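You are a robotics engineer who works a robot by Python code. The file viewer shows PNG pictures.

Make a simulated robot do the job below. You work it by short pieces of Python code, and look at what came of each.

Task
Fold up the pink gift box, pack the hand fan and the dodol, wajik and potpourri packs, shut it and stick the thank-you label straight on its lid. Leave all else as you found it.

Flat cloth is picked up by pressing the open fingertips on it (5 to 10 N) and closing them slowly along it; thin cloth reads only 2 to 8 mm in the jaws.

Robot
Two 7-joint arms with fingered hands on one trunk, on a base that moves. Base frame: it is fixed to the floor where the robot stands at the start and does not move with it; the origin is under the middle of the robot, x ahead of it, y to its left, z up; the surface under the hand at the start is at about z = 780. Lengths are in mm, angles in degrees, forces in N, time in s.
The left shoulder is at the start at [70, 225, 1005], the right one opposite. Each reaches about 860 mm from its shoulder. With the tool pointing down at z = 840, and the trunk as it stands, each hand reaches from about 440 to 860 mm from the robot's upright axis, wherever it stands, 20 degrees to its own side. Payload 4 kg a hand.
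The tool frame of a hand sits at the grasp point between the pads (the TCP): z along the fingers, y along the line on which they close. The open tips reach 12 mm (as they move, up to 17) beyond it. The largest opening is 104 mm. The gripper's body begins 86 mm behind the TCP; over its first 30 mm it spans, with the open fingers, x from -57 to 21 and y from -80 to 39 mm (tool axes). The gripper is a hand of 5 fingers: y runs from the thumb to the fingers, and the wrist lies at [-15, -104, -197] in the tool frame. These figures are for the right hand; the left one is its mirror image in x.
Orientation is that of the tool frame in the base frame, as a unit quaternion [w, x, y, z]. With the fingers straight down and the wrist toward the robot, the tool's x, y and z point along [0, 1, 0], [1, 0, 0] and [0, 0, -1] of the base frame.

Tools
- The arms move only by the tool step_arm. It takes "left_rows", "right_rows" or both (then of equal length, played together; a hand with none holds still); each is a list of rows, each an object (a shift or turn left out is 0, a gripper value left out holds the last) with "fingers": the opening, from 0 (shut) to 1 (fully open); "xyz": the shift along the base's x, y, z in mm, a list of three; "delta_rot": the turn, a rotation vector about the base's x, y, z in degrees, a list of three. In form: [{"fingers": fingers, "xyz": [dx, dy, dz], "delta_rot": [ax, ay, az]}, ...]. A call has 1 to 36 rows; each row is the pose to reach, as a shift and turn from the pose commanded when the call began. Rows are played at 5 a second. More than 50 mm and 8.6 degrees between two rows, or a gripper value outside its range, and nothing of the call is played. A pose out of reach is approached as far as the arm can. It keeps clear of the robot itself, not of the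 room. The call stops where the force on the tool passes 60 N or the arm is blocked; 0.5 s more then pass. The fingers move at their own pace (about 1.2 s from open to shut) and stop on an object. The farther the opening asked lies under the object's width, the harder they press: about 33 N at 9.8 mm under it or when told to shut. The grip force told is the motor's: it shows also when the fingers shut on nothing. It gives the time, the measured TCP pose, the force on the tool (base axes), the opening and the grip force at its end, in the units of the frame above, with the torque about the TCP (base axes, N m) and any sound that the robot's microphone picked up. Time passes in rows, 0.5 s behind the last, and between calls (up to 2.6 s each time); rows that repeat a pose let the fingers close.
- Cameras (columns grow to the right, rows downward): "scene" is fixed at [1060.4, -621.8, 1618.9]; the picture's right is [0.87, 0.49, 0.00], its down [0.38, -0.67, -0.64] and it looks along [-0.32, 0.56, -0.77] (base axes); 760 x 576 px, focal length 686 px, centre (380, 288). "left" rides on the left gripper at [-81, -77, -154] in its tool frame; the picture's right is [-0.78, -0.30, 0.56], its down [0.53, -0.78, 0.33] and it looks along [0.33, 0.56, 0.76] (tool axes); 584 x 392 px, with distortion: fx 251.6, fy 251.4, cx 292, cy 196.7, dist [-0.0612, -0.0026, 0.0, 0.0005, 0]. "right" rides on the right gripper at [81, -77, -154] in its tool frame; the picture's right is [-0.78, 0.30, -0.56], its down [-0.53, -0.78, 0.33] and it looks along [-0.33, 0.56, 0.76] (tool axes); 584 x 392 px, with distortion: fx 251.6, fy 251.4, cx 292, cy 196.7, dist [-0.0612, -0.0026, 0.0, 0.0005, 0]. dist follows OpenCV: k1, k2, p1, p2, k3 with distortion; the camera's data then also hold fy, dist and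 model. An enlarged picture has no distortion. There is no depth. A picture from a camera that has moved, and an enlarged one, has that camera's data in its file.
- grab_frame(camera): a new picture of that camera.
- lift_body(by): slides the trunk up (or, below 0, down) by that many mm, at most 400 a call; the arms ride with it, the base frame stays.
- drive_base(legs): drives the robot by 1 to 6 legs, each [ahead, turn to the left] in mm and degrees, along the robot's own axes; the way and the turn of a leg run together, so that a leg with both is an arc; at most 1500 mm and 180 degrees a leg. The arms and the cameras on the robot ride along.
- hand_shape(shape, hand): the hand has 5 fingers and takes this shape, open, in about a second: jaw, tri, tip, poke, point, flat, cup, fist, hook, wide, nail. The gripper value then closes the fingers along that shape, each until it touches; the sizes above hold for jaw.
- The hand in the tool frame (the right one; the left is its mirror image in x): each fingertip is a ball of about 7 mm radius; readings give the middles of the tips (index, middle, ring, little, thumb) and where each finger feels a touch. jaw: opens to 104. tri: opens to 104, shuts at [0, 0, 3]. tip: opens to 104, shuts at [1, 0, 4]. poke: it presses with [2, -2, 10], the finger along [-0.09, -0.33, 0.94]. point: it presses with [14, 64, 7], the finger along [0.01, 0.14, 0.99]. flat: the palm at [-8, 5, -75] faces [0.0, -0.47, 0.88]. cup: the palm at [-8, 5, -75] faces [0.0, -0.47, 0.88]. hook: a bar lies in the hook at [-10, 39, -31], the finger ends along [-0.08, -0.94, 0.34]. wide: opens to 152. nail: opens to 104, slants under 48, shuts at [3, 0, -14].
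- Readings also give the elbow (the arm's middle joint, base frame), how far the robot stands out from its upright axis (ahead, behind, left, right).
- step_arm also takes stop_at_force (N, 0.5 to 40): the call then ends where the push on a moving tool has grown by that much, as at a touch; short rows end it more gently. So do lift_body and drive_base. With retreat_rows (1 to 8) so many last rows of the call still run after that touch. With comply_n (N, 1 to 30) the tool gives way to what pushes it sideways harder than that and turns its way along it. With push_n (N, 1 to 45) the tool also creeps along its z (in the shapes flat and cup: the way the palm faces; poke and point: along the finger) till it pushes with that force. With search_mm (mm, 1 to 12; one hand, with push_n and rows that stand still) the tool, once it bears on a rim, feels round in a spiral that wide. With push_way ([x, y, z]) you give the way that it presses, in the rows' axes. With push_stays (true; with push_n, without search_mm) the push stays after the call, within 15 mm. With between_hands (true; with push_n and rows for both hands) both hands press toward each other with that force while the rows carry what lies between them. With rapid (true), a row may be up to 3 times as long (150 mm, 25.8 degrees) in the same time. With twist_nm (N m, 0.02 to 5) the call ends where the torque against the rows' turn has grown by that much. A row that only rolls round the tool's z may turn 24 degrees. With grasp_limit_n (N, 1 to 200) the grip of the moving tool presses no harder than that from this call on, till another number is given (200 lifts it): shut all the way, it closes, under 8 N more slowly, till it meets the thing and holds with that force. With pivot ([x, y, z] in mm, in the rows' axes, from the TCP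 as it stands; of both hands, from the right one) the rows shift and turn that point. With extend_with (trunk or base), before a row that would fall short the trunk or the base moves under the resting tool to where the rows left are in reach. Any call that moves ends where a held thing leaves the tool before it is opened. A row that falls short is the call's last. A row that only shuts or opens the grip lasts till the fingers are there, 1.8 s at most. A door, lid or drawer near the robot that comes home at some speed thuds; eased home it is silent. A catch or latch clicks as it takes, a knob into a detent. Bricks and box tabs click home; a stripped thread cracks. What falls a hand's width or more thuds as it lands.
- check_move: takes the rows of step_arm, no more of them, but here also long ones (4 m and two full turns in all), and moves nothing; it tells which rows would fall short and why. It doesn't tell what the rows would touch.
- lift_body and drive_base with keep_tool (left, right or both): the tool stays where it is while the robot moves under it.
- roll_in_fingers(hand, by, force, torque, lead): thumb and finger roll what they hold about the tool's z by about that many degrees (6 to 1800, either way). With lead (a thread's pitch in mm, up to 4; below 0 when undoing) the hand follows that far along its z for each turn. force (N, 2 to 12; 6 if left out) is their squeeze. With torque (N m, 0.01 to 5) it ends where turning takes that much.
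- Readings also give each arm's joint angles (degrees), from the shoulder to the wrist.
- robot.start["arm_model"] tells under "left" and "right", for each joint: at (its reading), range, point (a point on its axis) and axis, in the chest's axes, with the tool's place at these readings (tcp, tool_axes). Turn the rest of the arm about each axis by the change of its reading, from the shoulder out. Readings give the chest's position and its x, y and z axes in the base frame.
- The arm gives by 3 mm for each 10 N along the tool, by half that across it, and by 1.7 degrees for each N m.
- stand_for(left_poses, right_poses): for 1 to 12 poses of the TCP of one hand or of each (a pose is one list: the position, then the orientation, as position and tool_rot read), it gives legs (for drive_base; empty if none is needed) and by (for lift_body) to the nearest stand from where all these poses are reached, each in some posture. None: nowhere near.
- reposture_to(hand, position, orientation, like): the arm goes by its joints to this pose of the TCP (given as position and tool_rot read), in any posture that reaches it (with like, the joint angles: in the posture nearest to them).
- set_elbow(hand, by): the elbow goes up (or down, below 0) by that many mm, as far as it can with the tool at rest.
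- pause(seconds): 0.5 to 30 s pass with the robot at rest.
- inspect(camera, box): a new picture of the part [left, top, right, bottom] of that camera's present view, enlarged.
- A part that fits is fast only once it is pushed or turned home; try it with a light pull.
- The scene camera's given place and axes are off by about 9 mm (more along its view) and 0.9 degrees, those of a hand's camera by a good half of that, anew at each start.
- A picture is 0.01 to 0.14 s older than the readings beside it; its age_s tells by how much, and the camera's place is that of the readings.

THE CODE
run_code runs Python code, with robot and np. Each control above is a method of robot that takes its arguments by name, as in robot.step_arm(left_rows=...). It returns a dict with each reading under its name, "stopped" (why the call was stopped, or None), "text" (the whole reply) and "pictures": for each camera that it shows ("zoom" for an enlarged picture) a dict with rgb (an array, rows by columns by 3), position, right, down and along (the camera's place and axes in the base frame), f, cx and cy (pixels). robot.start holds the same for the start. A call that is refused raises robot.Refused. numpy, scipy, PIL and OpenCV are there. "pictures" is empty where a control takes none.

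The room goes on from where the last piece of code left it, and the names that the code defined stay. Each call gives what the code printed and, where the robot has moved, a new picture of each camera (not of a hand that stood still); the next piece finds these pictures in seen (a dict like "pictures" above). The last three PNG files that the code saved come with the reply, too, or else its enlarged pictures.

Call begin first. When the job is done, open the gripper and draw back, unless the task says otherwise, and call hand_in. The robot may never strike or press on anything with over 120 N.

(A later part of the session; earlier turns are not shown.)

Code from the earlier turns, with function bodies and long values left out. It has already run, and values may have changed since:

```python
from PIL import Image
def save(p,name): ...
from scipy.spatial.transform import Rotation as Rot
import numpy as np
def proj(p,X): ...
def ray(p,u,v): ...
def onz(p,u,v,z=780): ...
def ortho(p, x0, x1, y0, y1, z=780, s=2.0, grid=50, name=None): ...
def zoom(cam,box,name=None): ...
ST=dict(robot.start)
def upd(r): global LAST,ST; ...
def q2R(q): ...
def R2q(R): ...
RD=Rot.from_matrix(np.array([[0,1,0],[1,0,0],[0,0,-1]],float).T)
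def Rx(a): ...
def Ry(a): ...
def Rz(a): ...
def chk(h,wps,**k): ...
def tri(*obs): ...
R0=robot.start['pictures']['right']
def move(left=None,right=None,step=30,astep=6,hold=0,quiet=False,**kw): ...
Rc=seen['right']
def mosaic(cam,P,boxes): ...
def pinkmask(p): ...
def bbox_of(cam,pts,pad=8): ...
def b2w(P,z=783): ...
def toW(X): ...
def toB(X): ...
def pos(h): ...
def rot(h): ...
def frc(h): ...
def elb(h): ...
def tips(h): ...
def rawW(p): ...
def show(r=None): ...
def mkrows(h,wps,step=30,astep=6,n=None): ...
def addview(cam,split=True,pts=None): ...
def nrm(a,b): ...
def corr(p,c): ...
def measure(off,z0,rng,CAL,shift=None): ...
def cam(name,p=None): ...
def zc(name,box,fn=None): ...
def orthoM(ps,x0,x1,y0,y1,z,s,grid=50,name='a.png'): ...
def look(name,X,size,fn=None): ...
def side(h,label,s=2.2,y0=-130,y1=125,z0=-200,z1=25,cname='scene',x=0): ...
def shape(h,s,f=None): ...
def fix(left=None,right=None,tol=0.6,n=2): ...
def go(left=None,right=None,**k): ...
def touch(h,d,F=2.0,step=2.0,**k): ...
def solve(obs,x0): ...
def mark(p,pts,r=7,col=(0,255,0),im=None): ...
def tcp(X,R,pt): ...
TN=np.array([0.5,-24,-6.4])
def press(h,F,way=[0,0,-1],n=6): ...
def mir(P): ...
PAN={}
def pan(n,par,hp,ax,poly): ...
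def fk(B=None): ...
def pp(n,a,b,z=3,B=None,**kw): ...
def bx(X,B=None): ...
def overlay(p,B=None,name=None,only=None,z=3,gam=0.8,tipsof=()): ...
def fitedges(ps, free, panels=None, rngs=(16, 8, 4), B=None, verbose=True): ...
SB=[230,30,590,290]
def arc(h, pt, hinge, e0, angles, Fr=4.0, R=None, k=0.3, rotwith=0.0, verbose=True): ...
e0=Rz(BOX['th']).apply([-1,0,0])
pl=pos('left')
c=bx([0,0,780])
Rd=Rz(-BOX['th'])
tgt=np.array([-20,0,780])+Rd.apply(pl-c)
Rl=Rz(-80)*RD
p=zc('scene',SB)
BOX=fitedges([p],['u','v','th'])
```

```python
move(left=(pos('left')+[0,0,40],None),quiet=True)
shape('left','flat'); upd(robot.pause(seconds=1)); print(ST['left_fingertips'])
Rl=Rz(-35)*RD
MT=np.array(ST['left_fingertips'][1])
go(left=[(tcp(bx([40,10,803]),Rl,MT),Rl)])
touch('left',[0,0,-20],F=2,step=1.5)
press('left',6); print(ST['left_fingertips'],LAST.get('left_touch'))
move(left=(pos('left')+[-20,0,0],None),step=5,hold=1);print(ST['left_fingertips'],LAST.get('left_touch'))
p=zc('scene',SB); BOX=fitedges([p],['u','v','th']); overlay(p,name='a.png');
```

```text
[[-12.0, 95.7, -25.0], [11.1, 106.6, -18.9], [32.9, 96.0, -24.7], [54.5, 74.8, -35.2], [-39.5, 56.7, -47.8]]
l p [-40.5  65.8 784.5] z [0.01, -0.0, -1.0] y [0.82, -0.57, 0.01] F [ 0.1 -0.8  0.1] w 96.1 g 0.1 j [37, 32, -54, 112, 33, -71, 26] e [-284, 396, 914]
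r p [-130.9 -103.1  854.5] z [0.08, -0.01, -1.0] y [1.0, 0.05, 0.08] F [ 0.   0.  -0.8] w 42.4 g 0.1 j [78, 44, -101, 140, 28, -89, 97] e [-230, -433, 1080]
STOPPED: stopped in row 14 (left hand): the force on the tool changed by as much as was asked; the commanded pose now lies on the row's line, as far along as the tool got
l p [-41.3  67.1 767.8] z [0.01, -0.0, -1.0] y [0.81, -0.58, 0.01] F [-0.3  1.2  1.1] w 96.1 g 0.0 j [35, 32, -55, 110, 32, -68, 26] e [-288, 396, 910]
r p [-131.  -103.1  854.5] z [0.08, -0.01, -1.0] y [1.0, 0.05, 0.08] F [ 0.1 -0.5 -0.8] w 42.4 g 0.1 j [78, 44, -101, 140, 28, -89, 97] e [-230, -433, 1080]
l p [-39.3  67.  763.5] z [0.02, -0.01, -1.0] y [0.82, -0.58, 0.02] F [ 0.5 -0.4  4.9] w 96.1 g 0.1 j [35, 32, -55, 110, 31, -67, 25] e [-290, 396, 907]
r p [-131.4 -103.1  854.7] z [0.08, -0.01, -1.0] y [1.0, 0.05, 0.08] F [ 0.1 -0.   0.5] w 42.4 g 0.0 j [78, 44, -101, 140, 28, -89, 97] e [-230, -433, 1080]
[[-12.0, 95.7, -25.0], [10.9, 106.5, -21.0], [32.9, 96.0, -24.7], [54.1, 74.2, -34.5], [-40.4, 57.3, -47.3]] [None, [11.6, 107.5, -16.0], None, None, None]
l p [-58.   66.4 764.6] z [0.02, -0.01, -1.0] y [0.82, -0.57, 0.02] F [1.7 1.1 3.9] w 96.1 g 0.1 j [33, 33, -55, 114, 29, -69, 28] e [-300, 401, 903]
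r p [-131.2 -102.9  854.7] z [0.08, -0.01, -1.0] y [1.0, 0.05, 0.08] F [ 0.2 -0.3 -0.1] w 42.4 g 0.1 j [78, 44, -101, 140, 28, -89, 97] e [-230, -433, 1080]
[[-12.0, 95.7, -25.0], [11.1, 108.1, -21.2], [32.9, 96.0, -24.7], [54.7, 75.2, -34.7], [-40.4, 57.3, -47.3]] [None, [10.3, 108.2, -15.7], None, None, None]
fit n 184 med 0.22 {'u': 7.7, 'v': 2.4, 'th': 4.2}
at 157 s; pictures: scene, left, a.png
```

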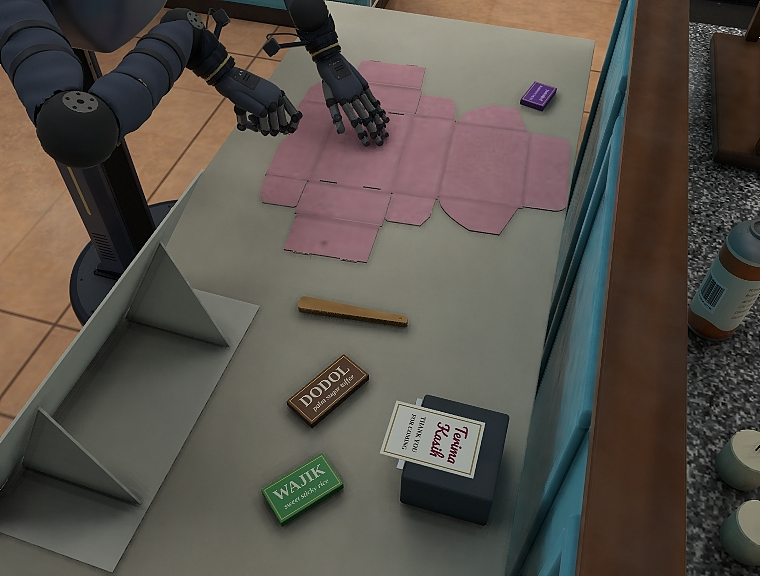

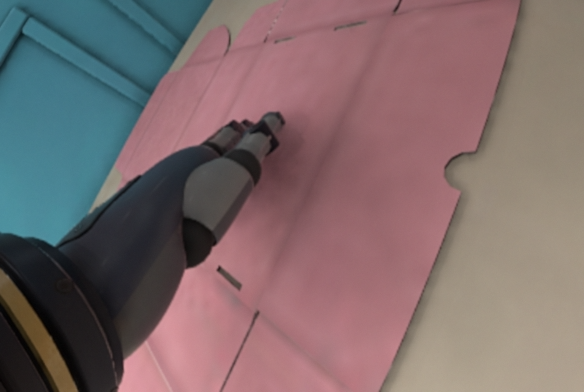

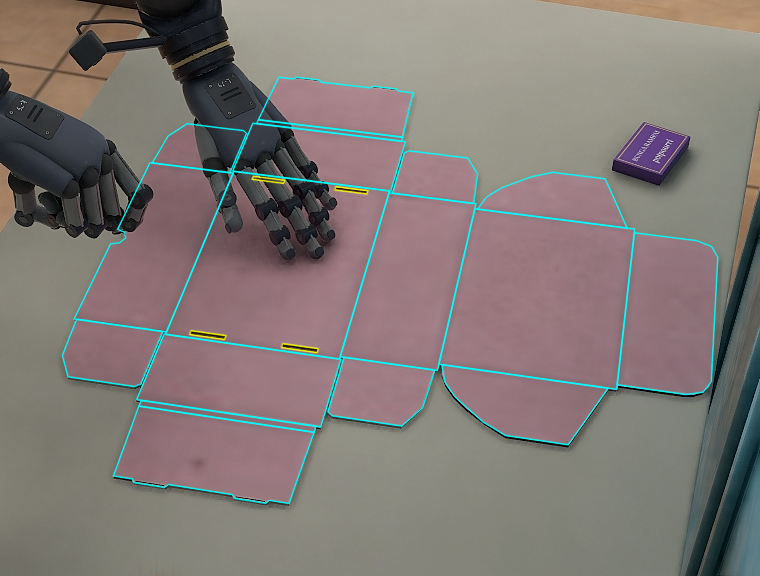

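```python
move(left=(pos('left')+[0,10,50],None),quiet=True)
shape('left','jaw',0.8)
Rl=Rz(-80)*RD
go(left=[(bx([10,50,812]),Rl),(bx([10,50,800]),Rl)])
touch('left',[0,0,-15],F=3,step=1.5)
press('left',28)
e0=Rz(BOX['th']).apply([-1,0,0])
Rn=Rz(BOX['th'])*Ry(-5)*RD
go(right=[(tcp(bx([-166,-45,810]),Rn,TN),Rn),(tcp(bx([-164,-45,784]),Rn,TN),Rn)])
touch('right',[0,0,-12],F=2.5,step=1.0)
for i in range(8):
    move(right=(pos('right')-e0*2.0,None),step=2,hold=1,quiet=True)
    print(pos('right')+rot('right').apply(TN),frc('right'),frc('left'),LAST.get('right_touch'),ST['right_fingertips'][4])
    if frc('right')[0]<-8: break
hinge=bx([-76.3,0,781.5]); X=pos('right')+rot('right').apply(TN); d=X-hinge; r0=d@e0; al=d-e0*r0; al[2]=0; print(r0)
wps=[]
for a in (4,10,18,26,34,42,50):
    er=e0*np.cos(np.radians(a))+np.array([0,0,1])*np.sin(np.radians(a)); et=-e0*np.sin(np.radians(a))+np.array([0,0,1])*np.cos(np.radians(a))
    wps.append((tcp(hinge+al+er*(r0-a*0.02)+et*(-1.5),rot('right'),TN),None))
move(right=wps); print(LAST.get('right_touch'))
BOX['F']=45; p=zc('scene',SB); BOX=fitedges([p],['u','v','th','F']); overlay(p,name='a.png');
```

```text
l p [ 13.6  53.6 800.7] z [0.0, -0.0, -1.0] y [0.18, -0.98, 0.0] F [ 0.5  0.4 -0.4] w 80.7 g 0.1 j [52, 26, -55, 84, 76, -69, -37] e [-223, 363, 958]
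r p [-130.9 -103.1  854.5] z [0.08, -0.01, -1.0] y [1.0, 0.05, 0.08] F [ 0.   1.3 -0.2] w 42.4 g 0.0 j [78, 44, -101, 140, 28, -89, 97] e [-230, -433, 1080]
STOPPED: stopped in row 7 (left hand): the force on the tool changed by as much as was asked; the commanded pose now lies on the row's line, as far along as the tool got
l p [ 14.6  53.3 794.7] z [0.0, -0.0, -1.0] y [0.17, -0.98, 0.0] F [0.2 1.5 1. ] w 80.6 g 0.0 j [51, 26, -55, 83, 76, -69, -38] e [-219, 358, 958]
r p [-131.  -103.   854.5] z [0.08, -0.01, -1.0] y [1.0, 0.05, 0.08] F [-0.5  0.5 -0.4] w 42.4 g 0.1 j [78, 44, -101, 140, 28, -89, 97] e [-230, -433, 1080]
l p [ 16.6  50.1 794.2] z [0.01, -0.01, -1.0] y [0.17, -0.98, 0.01] F [-3.8  4.4 29.2] w 82.2 g 0.1 j [51, 25, -55, 82, 76, -68, -39] e [-219, 361, 953]
r p [-133.5 -103.8  854. ] z [0.08, -0.0, -1.0] y [1.0, 0.05, 0.08] F [-0.3 -0.1  0.2] w 42.4 g 0.0 j [78, 44, -101, 140, 28, -89, 97] e [-230, -433, 1080]
l p [ 16.8  50.1 793.1] z [0.01, -0.01, -1.0] y [0.18, -0.98, 0.01] F [-0.2  2.9 28.2] w 84.0 g 4.8 j [51, 25, -55, 82, 76, -68, -39] e [-216, 360, 955]
r p [-128.8  -51.8  778.9] z [0.09, 0.01, -1.0] y [0.99, 0.08, 0.09] F [-0.6 -0.2  0.6] w 42.4 g 0.0 j [68, 33, -107, 129, 16, -86, 101] e [-207, -382, 1026]
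STOPPED: stopped in row 6 (right hand): the force on the tool changed by as much as was asked; the commanded pose now lies on the row's line, as far along as the tool got
l p [ 16.8  49.7 792.9] z [0.01, -0.01, -1.0] y [0.18, -0.98, 0.01] F [-0.   1.6 28.2] w 82.7 g 1.1 j [51, 25, -55, 82, 76, -68, -39] e [-216, 360, 955]
r p [-129.2  -54.4  775.8] z [0.08, 0.01, -1.0] y [0.99, 0.08, 0.09] F [-0.9  0.3  0. ] w 42.4 g 0.2 j [68, 33, -107, 128, 16, -86, 101] e [-208, -380, 1025]
[-153.   -53.8  779.6] [0.5 0.3 1.9] [ 0.7  0.6 27.1] [None, None, None, None, [-3.1, -30.3, -7.4]] [0.9, -28.0, -15.0]
[-149.9  -54.5  778.9] [-1.  -0.5  2.2] [-1.1  0.4 26.6] [None, None, None, None, [-2.4, -30.9, -6.4]] [0.9, -28.0, -15.0]
[-148.6  -53.9  778.8] [-1.7 -0.6  0.8] [ 0.1  1.3 27.2] [None, None, None, None, [-2.3, -24.4, -6.8]] [1.4, -29.0, -15.2]
[-147.7  -54.   780.8] [-5.7 -0.5  3.2] [ 0.3  1.9 26.5] [None, None, None, None, [-2.0, -25.1, -7.7]] [0.6, -29.6, -14.8]
[-146.2  -53.7  780.8] [-7.9 -0.7  3. ] [ 1.  -0.5 25.8] [None, None, None, None, [-2.2, -25.1, -6.8]] [0.6, -29.6, -14.8]
[-145.8  -53.6  780.9] [-11.5  -2.9   2.5] [ 0.9  1.1 26.6] [None, None, None, None, [-2.9, -24.6, -7.1]] [0.6, -29.6, -14.8]
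80.94311602922619
l p [ 17.1  51.2 794.2] z [0.01, -0.01, -1.0] y [0.18, -0.98, 0.01] F [ 1.6  0.  27.3] w 82.8 g 0.9 j [51, 25, -55, 82, 75, -68, -39] e [-220, 359, 957]
r p [-91.5 -50.  836.9] z [0.08, 0.01, -1.0] y [0.99, 0.08, 0.09] F [-0.8  0.5  0.2] w 42.3 g 0.0 j [75, 34, -100, 127, 27, -86, 95] e [-200, -386, 1063]
None
fit n 157 med 0.27 {'u': 9.7, 'v': 2.6, 'th': 5.0, 'F': 43.9}
at 179 s; pictures: scene, right, left, a.png
```

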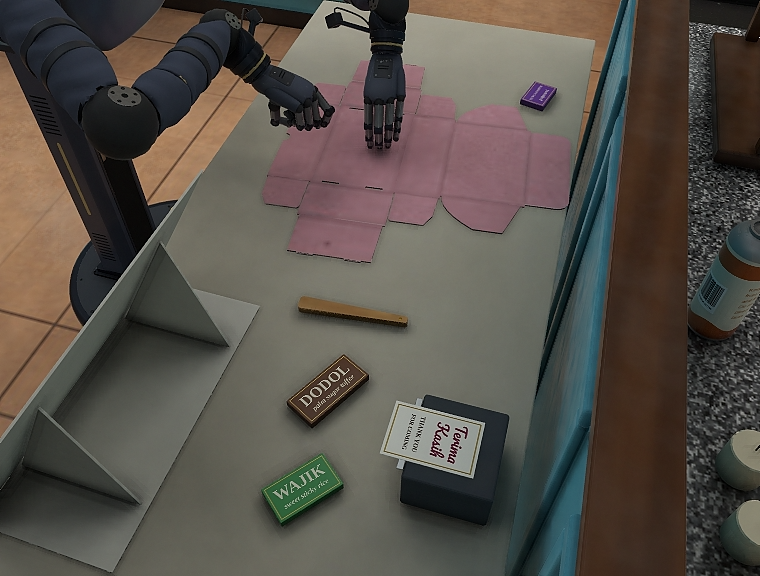

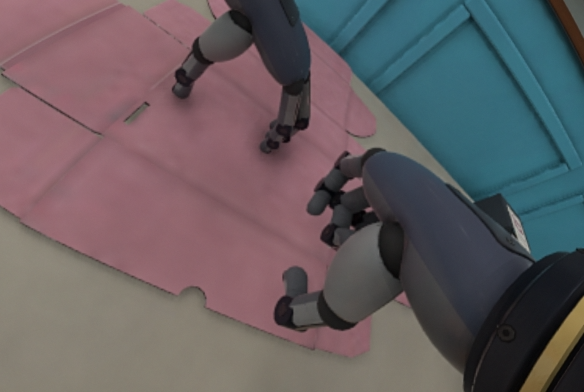

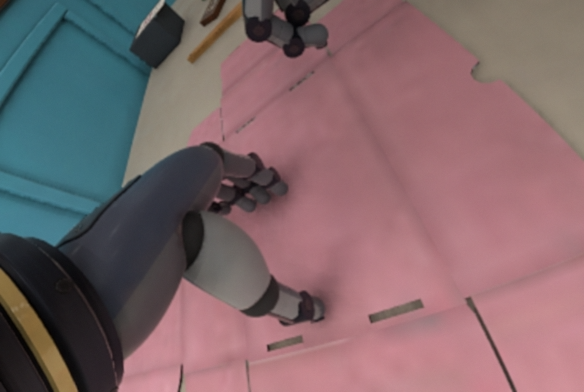

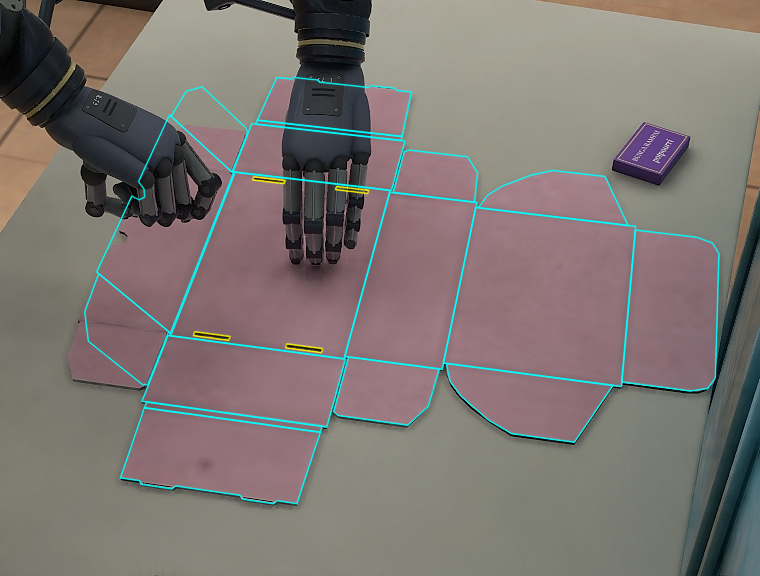

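```python
BOX['F']=0
move(left=(pos('left')+[0,40,70],None),right=(pos('right')+[30,-40,30],None),quiet=True)
shape('left','point'); shape('right','point'); upd(robot.pause(seconds=1)); print(ST['left_fingertips'],ST['right_fingertips'])
IT={h:np.array(ST[h+'_fingertips'][0]) for h in('left','right')}
Rl=Rz(-25)*Ry(-5)*RD; Rr=Rz(25)*Ry(-5)*RD
go(left=[(tcp(bx([92,240,850]),Rl,IT['left']),Rl),(tcp(bx([92,240,795]),Rl,IT['left']),Rl)],right=[(tcp(bx([92,-240,850]),Rr,IT['right']),Rr),(tcp(bx([92,-240,795]),Rr,IT['right']),Rr)])
touch('left',[0,0,-12],F=1.8,step=1.0); touch('right',[0,0,-12],F=1.8,step=1.0)
print(tips('left')[0],tips('right')[0])
```

```text
[[-13.8, 62.8, -0.3], [8.7, -7.1, -56.7], [25.0, -10.0, -62.7], [37.0, -9.8, -66.9], [-18.1, 31.4, -27.4]] [[14.3, 63.9, -0.3], [-8.7, -7.2, -58.3], [-24.3, -8.5, -63.3], [-37.7, -9.8, -66.8], [18.9, 30.6, -26.8]]
l p [ 29.5 288.  789. ] z [0.08, -0.04, -1.0] y [0.9, -0.42, 0.09] F [0.  0.2 1.1] w 96.0 g 0.0 j [31, 56, -40, 100, 55, -50, 8] e [-347, 501, 980]
r p [  70.3 -268.9  790.3] z [0.09, 0.03, -1.0] y [0.9, 0.42, 0.09] F [-0.4  0.3 -0.3] w 0.0 g 0.1 j [81, 56, -106, 90, 69, -26, 22] e [-278, -480, 1101]
STOPPED: stopped in row 12 (left hand): the force on the tool changed by as much as was asked; the commanded pose now lies on the row's line, as far along as the tool got
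l p [ 29.7 287.8 780.4] z [0.09, -0.04, -1.0] y [0.9, -0.42, 0.1] F [-0.1  0.1  2.2] w 0.1 g 0.0 j [30, 55, -41, 100, 55, -48, 8] e [-348, 503, 976]
r p [  70.  -268.9  790.3] z [0.09, 0.03, -1.0] y [0.9, 0.42, 0.09] F [0.2 0.6 0.1] w 0.0 g 0.0 j [81, 56, -106, 90, 69, -26, 22] e [-278, -480, 1101]
STOPPED: stopped in row 12 (right hand): the force on the tool changed by as much as was asked; the commanded pose now lies on the row's line, as far along as the tool got
l p [ 29.7 287.8 780.6] z [0.08, -0.04, -1.0] y [0.9, -0.42, 0.09] F [ 0.1 -0.5  1.6] w 96.3 g 0.1 j [30, 55, -41, 100, 55, -48, 8] e [-348, 503, 976]
r p [  71.5 -269.1  779.3] z [0.09, 0.04, -1.0] y [0.9, 0.42, 0.09] F [-0.3 -0.8  1.4] w 0.0 g 0.0 j [80, 56, -106, 89, 68, -24, 22] e [-278, -477, 1098]
[ 80.1 249.3 786.1] [ 123.1 -229.3  785.6]
at 196 s; pictures: scene, right, left
```

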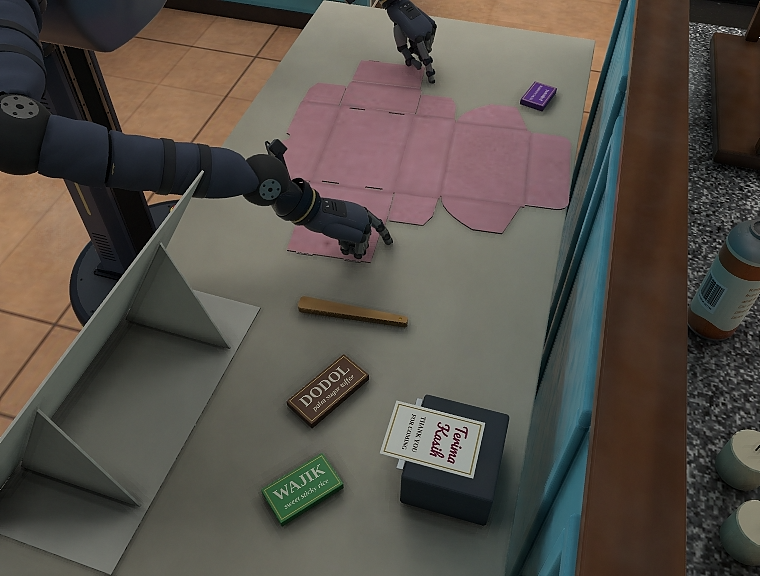

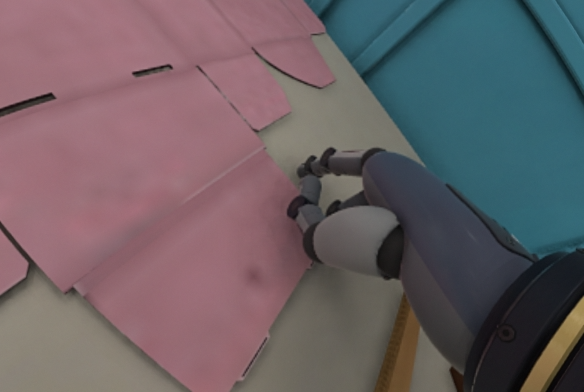

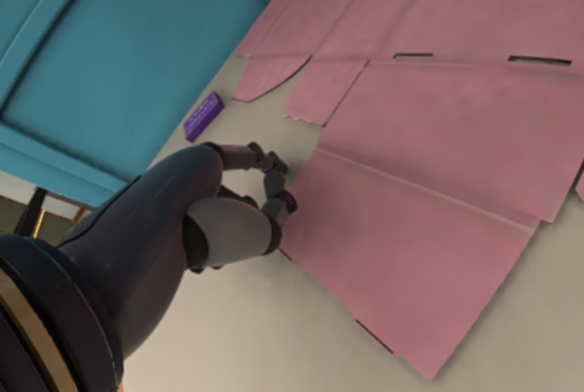

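```python
cTL,_=tri((cam('scene',robot.start['pictures']['scene']),199,173),(cam('right',R0),179,227)); print(cTL,_)
cBL=onz(cam('right',Rc),39,173,783); cBR=onz(cam('right',Rc),267,243,783); print(cBL,cBR)
CARD=np.array([cBL+(cTL-cBL)*a+(cBR-cBL)*b for a in np.linspace(0,1,31) for b in np.linspace(0,1,43)])
def wrist(h): return pos(h)+rot(h).apply([-15 if h=='right' else 15,-104,-197])
def shoulder(h):
    return toW(np.array(ST['chest position'])+np.array(ST['chest axes']).T@np.array([69.8,225 if h=='left' else -225,0]))
def segd(a,b,P):
    t=np.clip((P-a)@(b-a)/((b-a)@(b-a)),0,1); return np.linalg.norm(P-(a+t[:,None]*(b-a)),axis=1).min()
def clear():
    e=elb('right'); w=wrist('right')
    return [round(segd(shoulder('right'),e,CARD)-65),round(segd(e,w,CARD)-50),round(segd(w,pos('right'),CARD)-60)]
print(clear())
Rr=Rz(5)*Ry(-5)*RD
zl=tips('left')[0][2]+0.8; zr=tips('right')[0][2]+0.8
go(right=(tcp([112,-232,zr],Rr,IT['right']),Rr)); print(clear())
for ul,ur in[(70,70),(20,20),(-42,-42)]:
    move(left=(tcp([ul,249,zl],Rl,IT['left']),Rl),right=(tcp([ur,-232,zr],Rr,IT['right']),Rr),step=8); print(clear(),tips('left')[0],tips('right')[0])
BOX.update(u=-120,v=5,th=0)
SB=[170,20,540,290]
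p=zc('scene',SB); BOX=fitedges([p],['u','v','th'],rngs=(25,12,6,4)); overlay(p,name='a.png');
```

```text
[ -72.5 -419.3 1043. ] [3.5, 3.5]
[-222.8 -414.8  783. ] [-228.  -832.9  783. ]
[140, -8, 52]
l p [ 29.5 287.8 780.5] z [0.08, -0.04, -1.0] y [0.9, -0.42, 0.09] F [-0.5  0.4 -0.4] w 96.0 g 0.1 j [31, 55, -41, 100, 55, -48, 8] e [-348, 503, 976]
r p [  50.5 -252.5  780.4] z [0.09, 0.01, -1.0] y [0.99, 0.08, 0.09] F [-0.3 -0.3  2.5] w 0.0 g 0.0 j [71, 56, -96, 100, 36, -45, 64] e [-283, -479, 1070]
[130, 30, 86]
l p [ 20.4 288.6 778.2] z [0.08, -0.04, -1.0] y [0.9, -0.42, 0.09] F [ 1.2 -0.7  0.1] w 0.0 g 0.0 j [29, 56, -40, 102, 54, -48, 10] e [-359, 503, 975]
r p [   8.2 -250.7  779.6] z [0.09, 0.0, -1.0] y [0.99, 0.09, 0.09] F [ 1.4 -0.   3.7] w 95.9 g 0.0 j [68, 61, -95, 109, 30, -48, 68] e [-307, -494, 1070]
[151, 48, 82] [ 70.8 250.6 784.4] [  68.6 -232.8  785.4]
l p [-32.4 287.5 783.6] z [0.08, -0.03, -1.0] y [0.9, -0.43, 0.09] F [-0.   1.6  1.2] w 0.0 g 0.1 j [21, 64, -38, 112, 50, -46, 17] e [-393, 529, 998]
r p [ -41.9 -250.   780.1] z [0.09, 0.0, -1.0] y [0.99, 0.09, 0.09] F [1.6 0.4 1.9] w 95.9 g 0.1 j [66, 66, -96, 119, 24, -51, 74] e [-337, -505, 1077]
[180, 74, 87] [ 18.6 248.1 788.5] [  18.7 -230.6  785.3]
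l p [-90.8 289.2 782.1] z [0.08, -0.04, -1.0] y [0.9, -0.42, 0.09] F [ 1.4 -0.5  3.3] w 0.0 g 0.0 j [10, 73, -35, 123, 43, -41, 28] e [-431, 548, 1035]
r p [-103.4 -252.5  780.1] z [0.08, 0.01, -1.0] y [0.99, 0.09, 0.08] F [1.6 0.3 4.2] w 95.9 g 0.0 j [61, 73, -96, 130, 17, -54, 78] e [-377, -523, 1078]
[215, 107, 89] [-39.2 251.5 787.5] [ -42.6 -233.2  785.3]
fit n 142 med 0.34 {'u': -119.7, 'v': 12.3, 'th': -1.0}
at 205 s; pictures: scene, right, left, a.png
```

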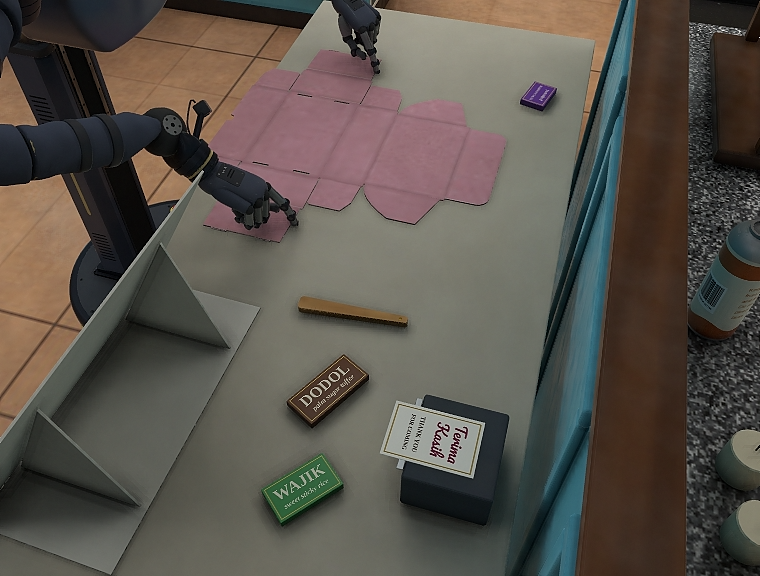

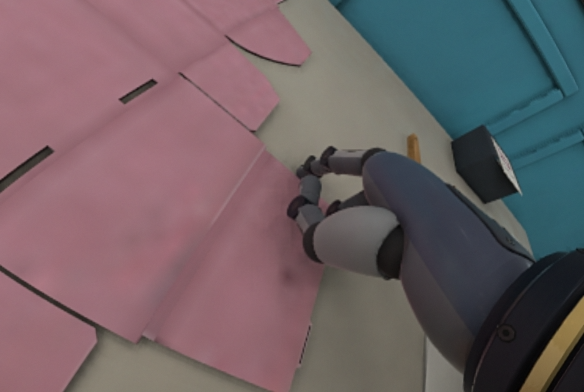

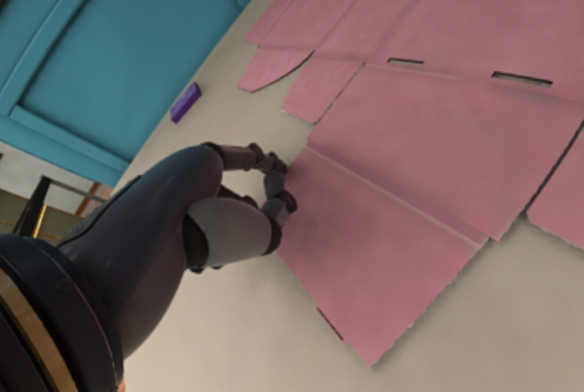

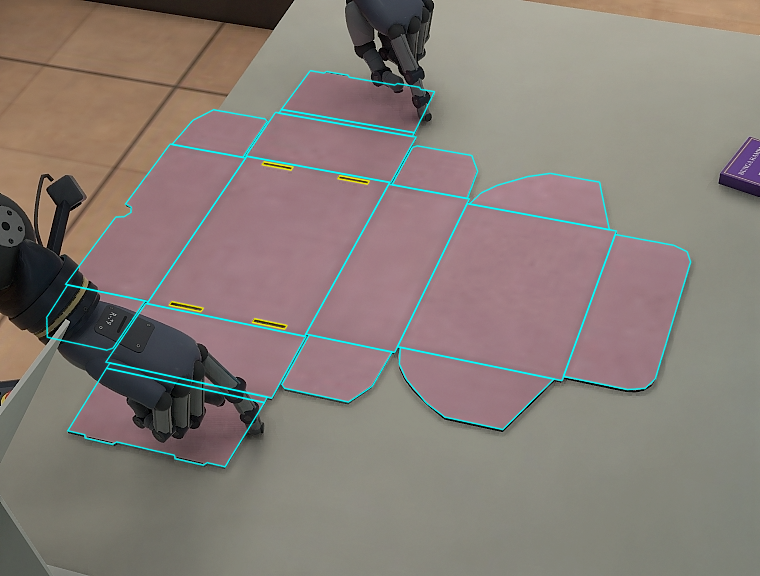

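```python
move(left=(pos('left')+[8,0,70],None),right=(pos('right')+[8,30,70],None),quiet=True)
r=upd(robot.drive_base(legs=[[-170,0]])); show(); print(toW(list(ST['robot x, y, heading'][:2])+[0]),ST['robot x, y, heading'])
a=robot.start['pictures']['scene']['rgb'].astype(float); b=robot.grab_frame(camera='scene')['pictures']['scene']['rgb'].astype(float)
b*=a[400:550,150:250].mean()/b[400:550,150:250].mean()
Image.fromarray(np.clip(128+2*(a-b),0,255).astype(np.uint8)).save('a.png')
Rr=Rz(15)*Ry(-55)*RD
path=[(tcp([-330,-120,860],Rz(15)*Ry(-30)*RD,IT['right']),Rz(15)*Ry(-30)*RD),(tcp([-310,-40,765],Rr,IT['right']),Rr)]
chk('right',path)
```

```text
l p [-250.5  292.5  849.6] z [0.07, -0.03, -1.0] y [0.91, -0.42, 0.08] F [ 0.9 -0.3 -0.1] w 0.0 g 0.0 j [17, 76, -32, 128, 54, -48, 26] e [-594, 555, 1064]
r p [-263.8 -220.2  848.8] z [0.07, 0.01, -1.0] y [0.99, 0.09, 0.07] F [0.9 0.2 0.5] w 0.0 g 0.1 j [70, 71, -92, 136, 30, -64, 74] e [-521, -517, 1096]
[-705.6   13.4    0. ] [-200.2, 114.7, 13.3]
right hand would fall short: row 1, 2, 3, 4 (row 1: joint 4 at its end (1 is at the shoulder); short by 4.0 mm and 1.0 degrees; another posture of the arm reaches the last pose; with extend_with the robot looks for a place from which the rows are in reach)
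right fingertips at the last pose, as now bent (base frame): [[196.0, 156.0, 766.0], [130.0, 94.0, 741.0], [133.0, 77.0, 742.0], [136.0, 65.0, 744.0], [159.0, 140.0, 755.0]]
at 208 s; pictures: scene, right, left, a.png
```

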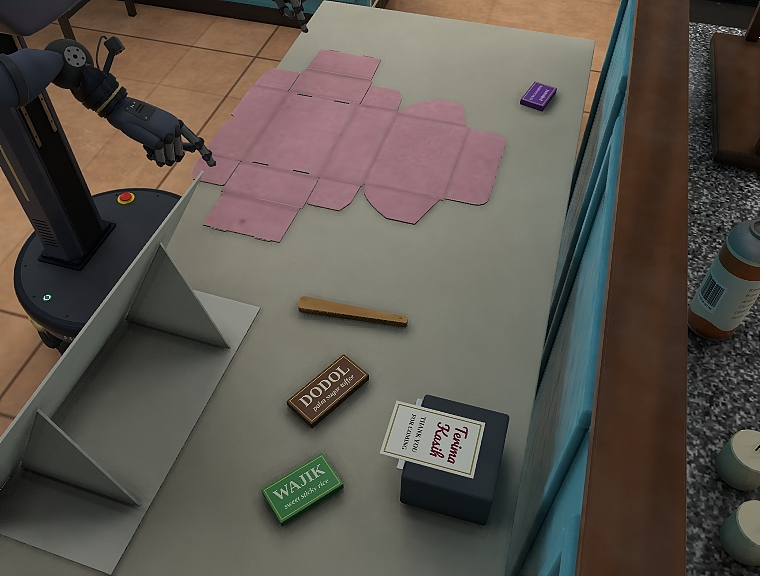

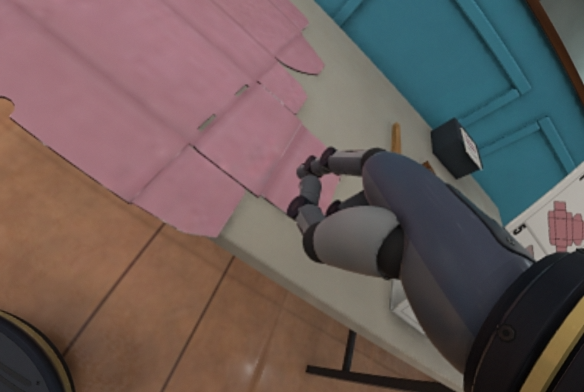

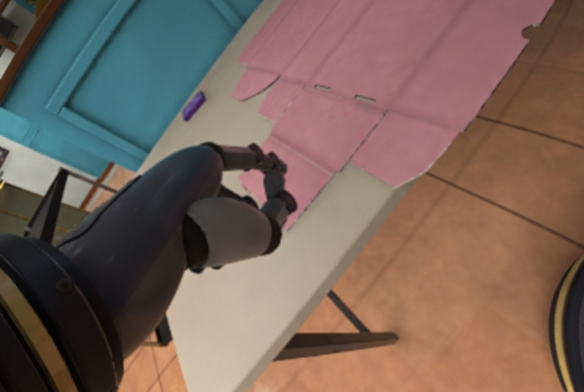

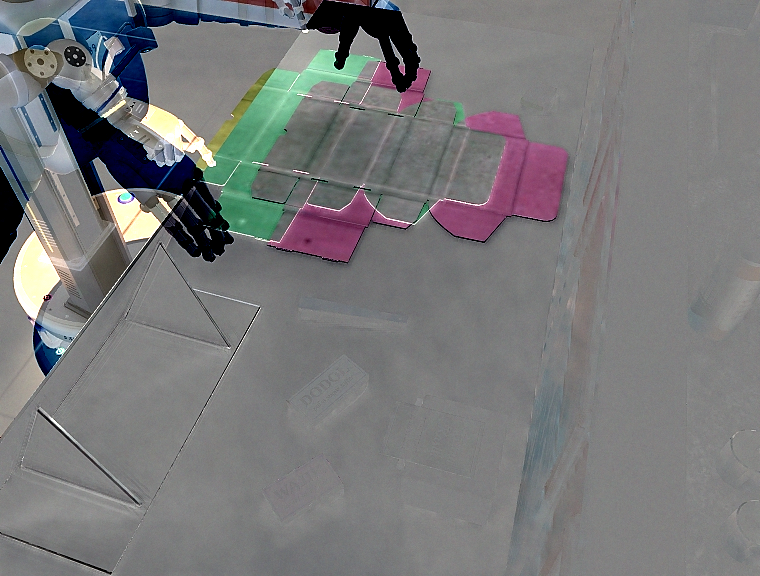

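```python
LU=np.linalg.norm(elb('right')-shoulder('right')); LF=np.linalg.norm(elb('right')-wrist('right')); print(LU,LF)
def predclear(wps):
    S=shoulder('right'); e=elb('right'); p,R=pos('right'),rot('right'); worst=(1e9,None)
    for w in wps:
        p1=p if w[0] is None else np.array(w[0],float); R1=R if w[1] is None else w[1]
        rv=(R1*R.inv()).as_rotvec(); k=max(1,int(np.linalg.norm(p1-p)/15),int(np.linalg.norm(rv)*15))
        for j in range(1,k+1):
            pj=p+(p1-p)*j/k; Rj=Rot.from_rotvec(rv*j/k)*R; W=pj+Rj.apply([-15,-104,-197])
            d=np.linalg.norm(W-S); n=(W-S)/d; a=(LU**2-LF**2+d*d)/(2*d); rr=np.sqrt(max(LU**2-a*a,1)); c=S+n*a
            t=e-c; t-=n*(t@n); e=c+t/np.linalg.norm(t)*rr
            cl=min(segd(S,e,CARD)-70,segd(e,W,CARD)-55,segd(W,pj,CARD)-65,segd(pj+Rj.apply([81,-77,-154]),pj,CARD)-30)
            if cl<worst[0]: worst=(round(cl),np.round(pj),np.round(e))
        p,R=p1,R1
    return worst
_move=move
GUARD=20
def move(left=None,right=None,**k):
    if right is not None:
        w=predclear([right] if isinstance(right,tuple) else right)
        if w[0]<min(GUARD,min(clear())-6): raise RuntimeError('card clearance %s'%(w,))
    return _move(left=left,right=right,**k)
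shape('left','jaw',0.6)
Rl=Rz(-75)*RD
go(left=[(bx([10,150,870]),Rz(-50)*RD),(bx([30,55,840]),Rl),(bx([30,55,800]),Rl)])
touch('left',[0,0,-15],F=3,step=1.5)
press('left',10)
R1=Rz(15)*Ry(-20)*RD; R2=Rz(15)*Ry(-42)*RD
path=[(tcp([-230,-130,820],R1,IT['right']),R1),(tcp([-300,-60,805],R2,IT['right']),R2),(tcp([-305,-40,765],Rr,IT['right']),Rr)]
chk('right',path); print(predclear(path))
```

```text
330.0425650411261 311.74113508301133
l p [-88.2  65.9 802.1] z [-0.0, 0.0, -1.0] y [0.26, -0.97, -0.0] F [-0.1  0.5 -0.2] w 62.5 g 0.0 j [55, 19, -51, 66, 75, -70, -44] e [-365, 329, 974]
r p [-265.  -220.   849.6] z [0.07, 0.01, -1.0] y [0.99, 0.09, 0.07] F [-0.6 -1.   0.4] w 0.0 g 0.1 j [70, 71, -92, 136, 30, -64, 74] e [-521, -517, 1096]
STOPPED: stopped in row 7 (left hand): the force on the tool changed by as much as was asked; the commanded pose now lies on the row's line, as far along as the tool got
l p [-88.2  65.3 795.8] z [-0.0, 0.0, -1.0] y [0.26, -0.97, -0.0] F [0.3 0.5 1.1] w 62.4 g 0.1 j [55, 18, -51, 65, 75, -69, -45] e [-368, 326, 967]
r p [-265.2 -219.8  849.7] z [0.07, 0.01, -1.0] y [0.99, 0.09, 0.07] F [-0.5  0.  -0.7] w 0.0 g 0.1 j [70, 71, -92, 136, 30, -64, 74] e [-521, -517, 1096]
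l p [-87.8  64.4 794.8] z [0.0, -0.0, -1.0] y [0.26, -0.97, 0.0] F [-0.3  0.4 10. ] w 62.4 g 0.1 j [55, 18, -51, 65, 74, -69, -45] e [-368, 329, 970]
r p [-265.7 -220.4  849.4] z [0.07, 0.01, -1.0] y [0.99, 0.09, 0.07] F [-0.1 -0.4  0. ] w 0.0 g 0.1 j [70, 71, -92, 136, 30, -64, 74] e [-521, -517, 1096]
every row is in reach
right fingertips at the last pose, as now bent (base frame): [[203.0, 158.0, 765.0], [137.0, 96.0, 741.0], [140.0, 79.0, 742.0], [143.0, 67.0, 744.0], [166.0, 142.0, 754.0]]
(153, array([-269., -208.,  839.]), array([-521., -515., 1096.]))
at 218 s; pictures: scene, left
```

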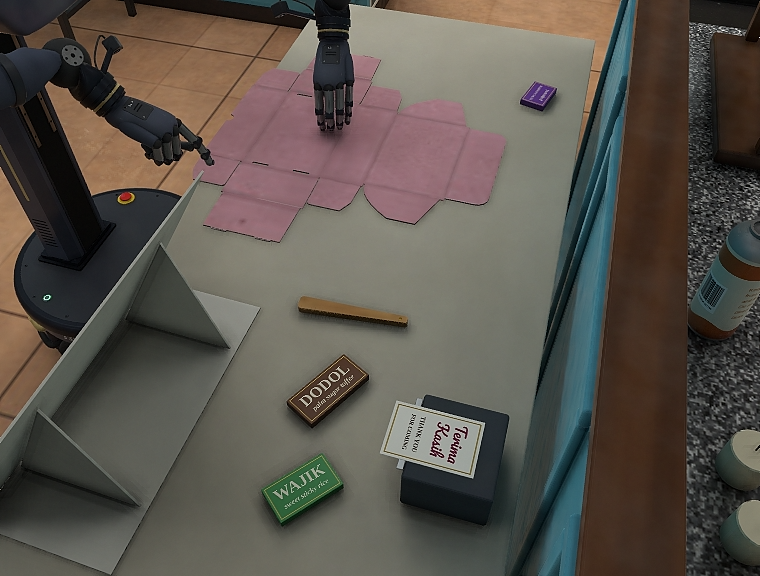

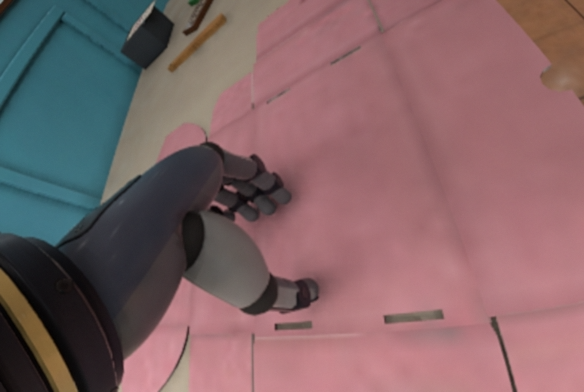

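```python
press('left',16)
path[-1]=(tcp([-305,-40,761],Rr,IT['right']),Rr)
go(right=path+[(tcp([-268,-35,761],Rr,IT['right']),Rr)])
def wallpt(n,r,a,along,off=9.5):
    # point at radius r along a wall at angle a, off mm on its outer side (from mid-plane)
    P=PAN[n]; par=P['par']; R,t=fk()[par]; ax=P['ax']; out=np.cross(ax,[0,0,1.])*-1
    out=np.cross([0,0,1.],ax)
    Q=Rot.from_rotvec(ax*np.radians(a)); al=np.abs(ax)*along
    return R@(P['hp']+al+Q.apply(out*r+np.array([0,0,-off])))+t
print(wallpt('F',72,0,-45),wallpt('F',72,90,-45))
def meanF(h,s=1.0):
    upd(robot.pause(seconds=s)); return frc(h)
F0=meanF('right'); print(F0)
for a in (-4,3,10,20,30,45):
    move(right=(tcp(wallpt('F',71,a,-45),Rr,IT['right']),Rr),step=8,quiet=True,hold=4)
    print(a,tips('right')[0],frc('right')-F0,frc('left'),LAST.get('right_touch'))
BOX['F']=45; p=zc('scene',SB); BOX=fitedges([p],['u','v','th','F']); overlay(p,name='a.png');
```

```text
l p [-87.9  64.  794.7] z [0.01, -0.0, -1.0] y [0.26, -0.97, 0.0] F [-1.2  1.4 15.6] w 62.4 g 0.1 j [55, 18, -51, 65, 74, -69, -46] e [-369, 329, 969]
r p [-265.8 -218.9  851.1] z [0.08, 0.01, -1.0] y [0.99, 0.09, 0.08] F [ 0.9 -0.1 -0.1] w 0.0 g 0.0 j [70, 71, -92, 136, 30, -64, 74] e [-521, -517, 1096]
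l p [-88.   64.5 794.9] z [0.01, -0.01, -1.0] y [0.26, -0.97, 0.01] F [-1.8  1.5 17.4] w 62.1 g 0.1 j [55, 18, -51, 65, 74, -69, -46] e [-368, 326, 966]
r p [-299.3  -58.2  707.7] z [0.79, 0.22, -0.57] y [0.55, 0.15, 0.82] F [-0.1  0.1 -0.4] w 0.0 g 0.0 j [28, 37, -103, 102, -77, -77, 120] e [-517, -395, 897]
[-268.8  -30.3  772. ] [-206.3  -31.3  853.5]
[ 0.7 -0.6  0. ]
-4 [-267.6  -29.5  764.8] [-2.8  0.8 -0.6] [-1.   0.7 16.2] [[10.2, 67.2, 4.4], None, None, None, None]
3 [-267.3  -31.5  774.4] [-2.1  0.9 -1.7] [-1.2 -0.1 16.3] [[9.6, 70.3, 4.4], None, None, None, None]
10 [-266.8  -31.   781.9] [-0.9 -0.1 -2.3] [-0.6  0.  16.4] [[13.0, 66.8, -17.9], None, None, None, None]
20 [-266.9  -30.5  796. ] [-1.2  2.2 -3.6] [ 0.4 -1.  17. ] [[12.8, 68.0, -13.1], None, None, None, None]
30 [-265.2  -31.7  809.2] [-1.4 -0.4 -4.2] [ 0.9 -0.8 17.1] [[10.3, 69.2, -2.6], None, None, None, None]
45 [-254.3  -29.8  821.8] [-2.5 -0.4 -3.7] [ 1.2 -1.6 15.9] [[10.0, 68.7, 3.9], None, None, None, None]
fit n 156 med 0.25 {'u': -119.7, 'v': 12.0, 'th': -0.7, 'F': 42.2}
at 235 s; pictures: scene, right, left, a.png
```

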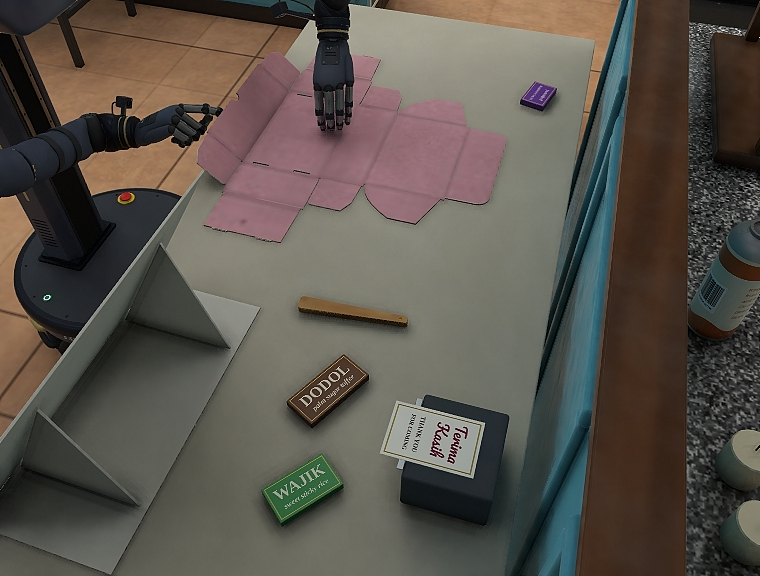

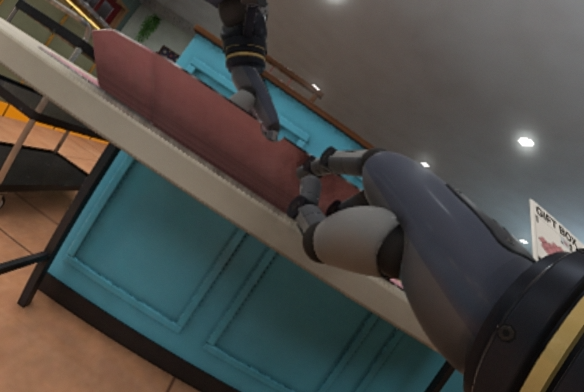

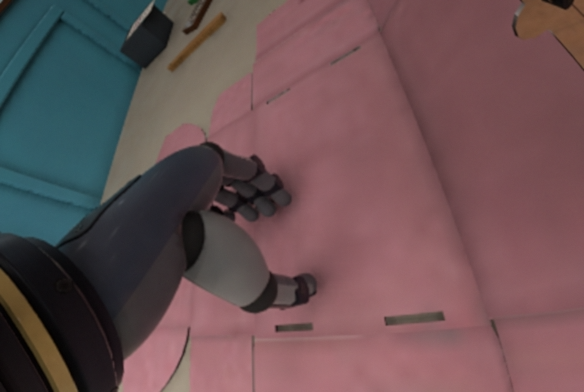

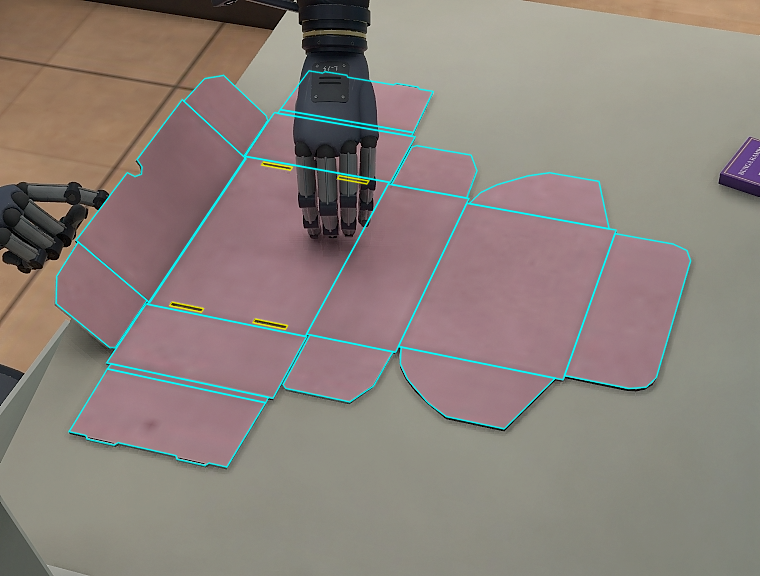

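```python
def wallpath(h,n,r,angs,along,R,pt=None,off=9.5):
    pt=IT[h] if pt is None else pt
    return [(tcp(wallpt(n,r,a,along,off),R,pt),R) for a in angs]
for a in (60,75,90):
    move(right=wallpath('right','F',70,[a-7,a],-45,Rr),step=10,quiet=True,hold=3)
    print(a,tips('right')[0],frc('right'),frc('left'),LAST.get('right_touch'))
BOX['F']=88; p=zc('scene',SB); BOX=fitedges([p],['u','v','th','F']); overlay(p,name='a.png');
move(right=wallpath('right','F',70,[80,70,60,50,40],-45,Rr),step=10,quiet=True,hold=3); print(frc('right'),LAST.get('right_touch'))
BOX['F']=62; p=zc('scene',SB); BOX=fitedges([p],['u','v','th','F'],rngs=(20,10,5,4)); overlay(p,name='b.png');
```

```text
60 [-240.8  -31.9  840. ] [-2.5 -0.7 -2.9] [ 0.9 -1.3 15.9] [[10.6, 72.7, 3.8], None, None, None, None]
75 [-223.6  -33.1  846.5] [-3.5  1.1 -0.4] [ 2.3 -2.2 16.4] [[11.2, 69.6, 4.8], None, None, None, None]
90 [-206.6  -31.3  851.5] [-2.6  0.  -0.9] [ 2.7 -2.3 16.2] [[10.5, 67.9, 6.6], None, None, None, None]
fit n 166 med 0.28 {'u': -117.4, 'v': 10.6, 'th': 0.5, 'F': 87.4}
[-0.  -0.9  0.9] None
fit n 157 med 0.27 {'u': -117.3, 'v': 10.6, 'th': 0.5, 'F': 54.2}
at 242 s; pictures: scene, right, a.png, b.png
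```

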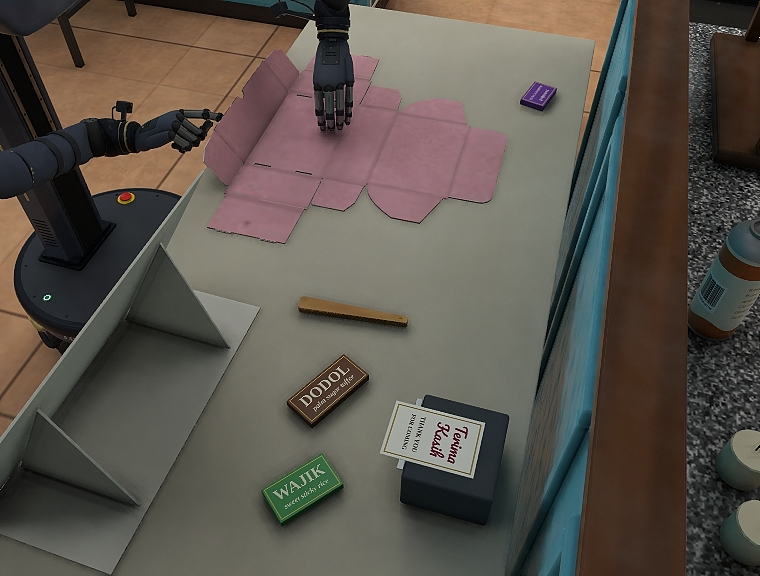

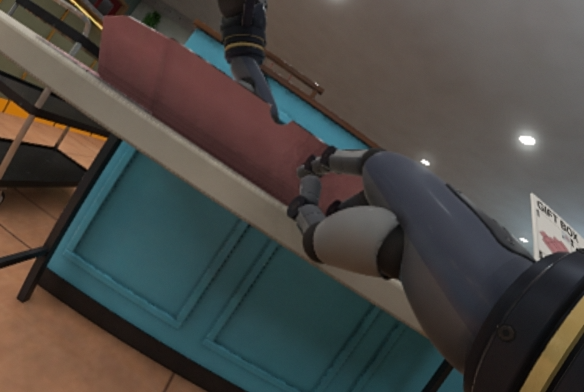

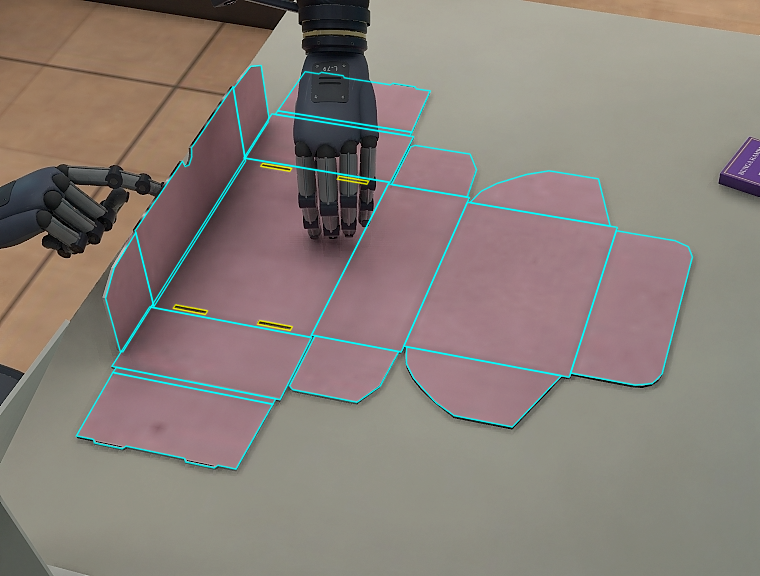

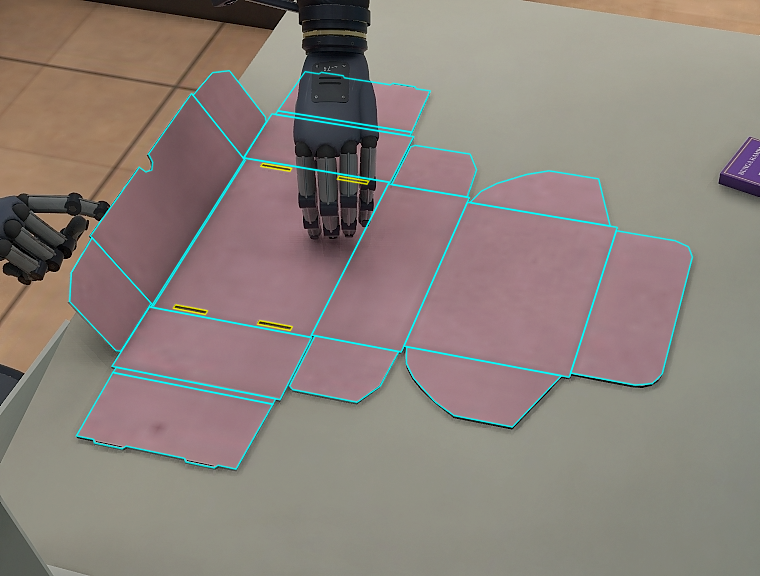

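```python
move(left=(pos('left')+[0,20,90],None),quiet=True)
r=upd(robot.drive_base(legs=[[105,0]],keep_tool='both')); show(); print(toW(list(ST['robot x, y, heading'][:2])+[0]))
Rl=Rz(-90)*RD
path=[(bx([132,105,860]),Rl),(bx([132,105,801]),Rl)]
chk('left',path)
def tiltB(t,F=None):
    # floor tilted by t about the back crease, back wall flat on the table
    B=dict(BOX); h=bx([76.3,0,781.5]); R=Rz(B['th'])*Ry(t); o=h-R.apply([76.3,0,1.5])
    B.update(u=o[0],v=o[1],z=o[2],ry=t,B=t)
    if F is not None: B['F']=F
    return B
def tiltpath(ts):
    out=[]
    for t in ts:
        B=tiltB(t,54+min(t,30)*0.5); out.append((tcp(pp('F',-76.3-66,-35,-8,B),Rr,IT['right']),Rr))
    return out
print([np.round(w[0]+Rr.apply(IT['right'])) for w in tiltpath([0,10,20,30,40,50])])
chk('right',tiltpath([0,10,20,30,40,50]))
```

```text
l p [-88.1  85.3 873.4] z [-0.0, -0.0, -1.0] y [0.26, -0.97, -0.0] F [-0.4  0.2  0.4] w 63.2 g 0.1 j [50, 33, -48, 101, 75, -77, -24] e [-303, 405, 971]
r p [-282.9  -61.9  764.1] z [0.79, 0.21, -0.58] y [0.56, 0.15, 0.81] F [-0.4 -0.1  0. ] w 95.9 g 0.1 j [22, 42, -108, 119, -83, -86, 107] e [-447, -418, 899]
[-605.4   14.9    0. ]
every row is in reach
left fingertips at the last pose, as now bent (base frame): [[477.0, 346.0, 798.0], [494.0, 350.0, 798.0], [510.0, 352.0, 802.0], [526.0, 354.0, 814.0], [465.0, 422.0, 799.0]]
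[array([-240.,  -25.,  829.]), array([-224.,  -25.,  866.]), array([-200.,  -25.,  898.]), array([-172.,  -25.,  924.]), array([-145.,  -25.,  945.]), array([-115.,  -24.,  961.])]
every row is in reach
right fingertips at the last pose, as now bent (base frame): [[380.0, 217.0, 960.0], [315.0, 155.0, 936.0], [318.0, 139.0, 938.0], [320.0, 126.0, 939.0], [343.0, 202.0, 950.0]]
at 246 s; pictures: scene, left
```

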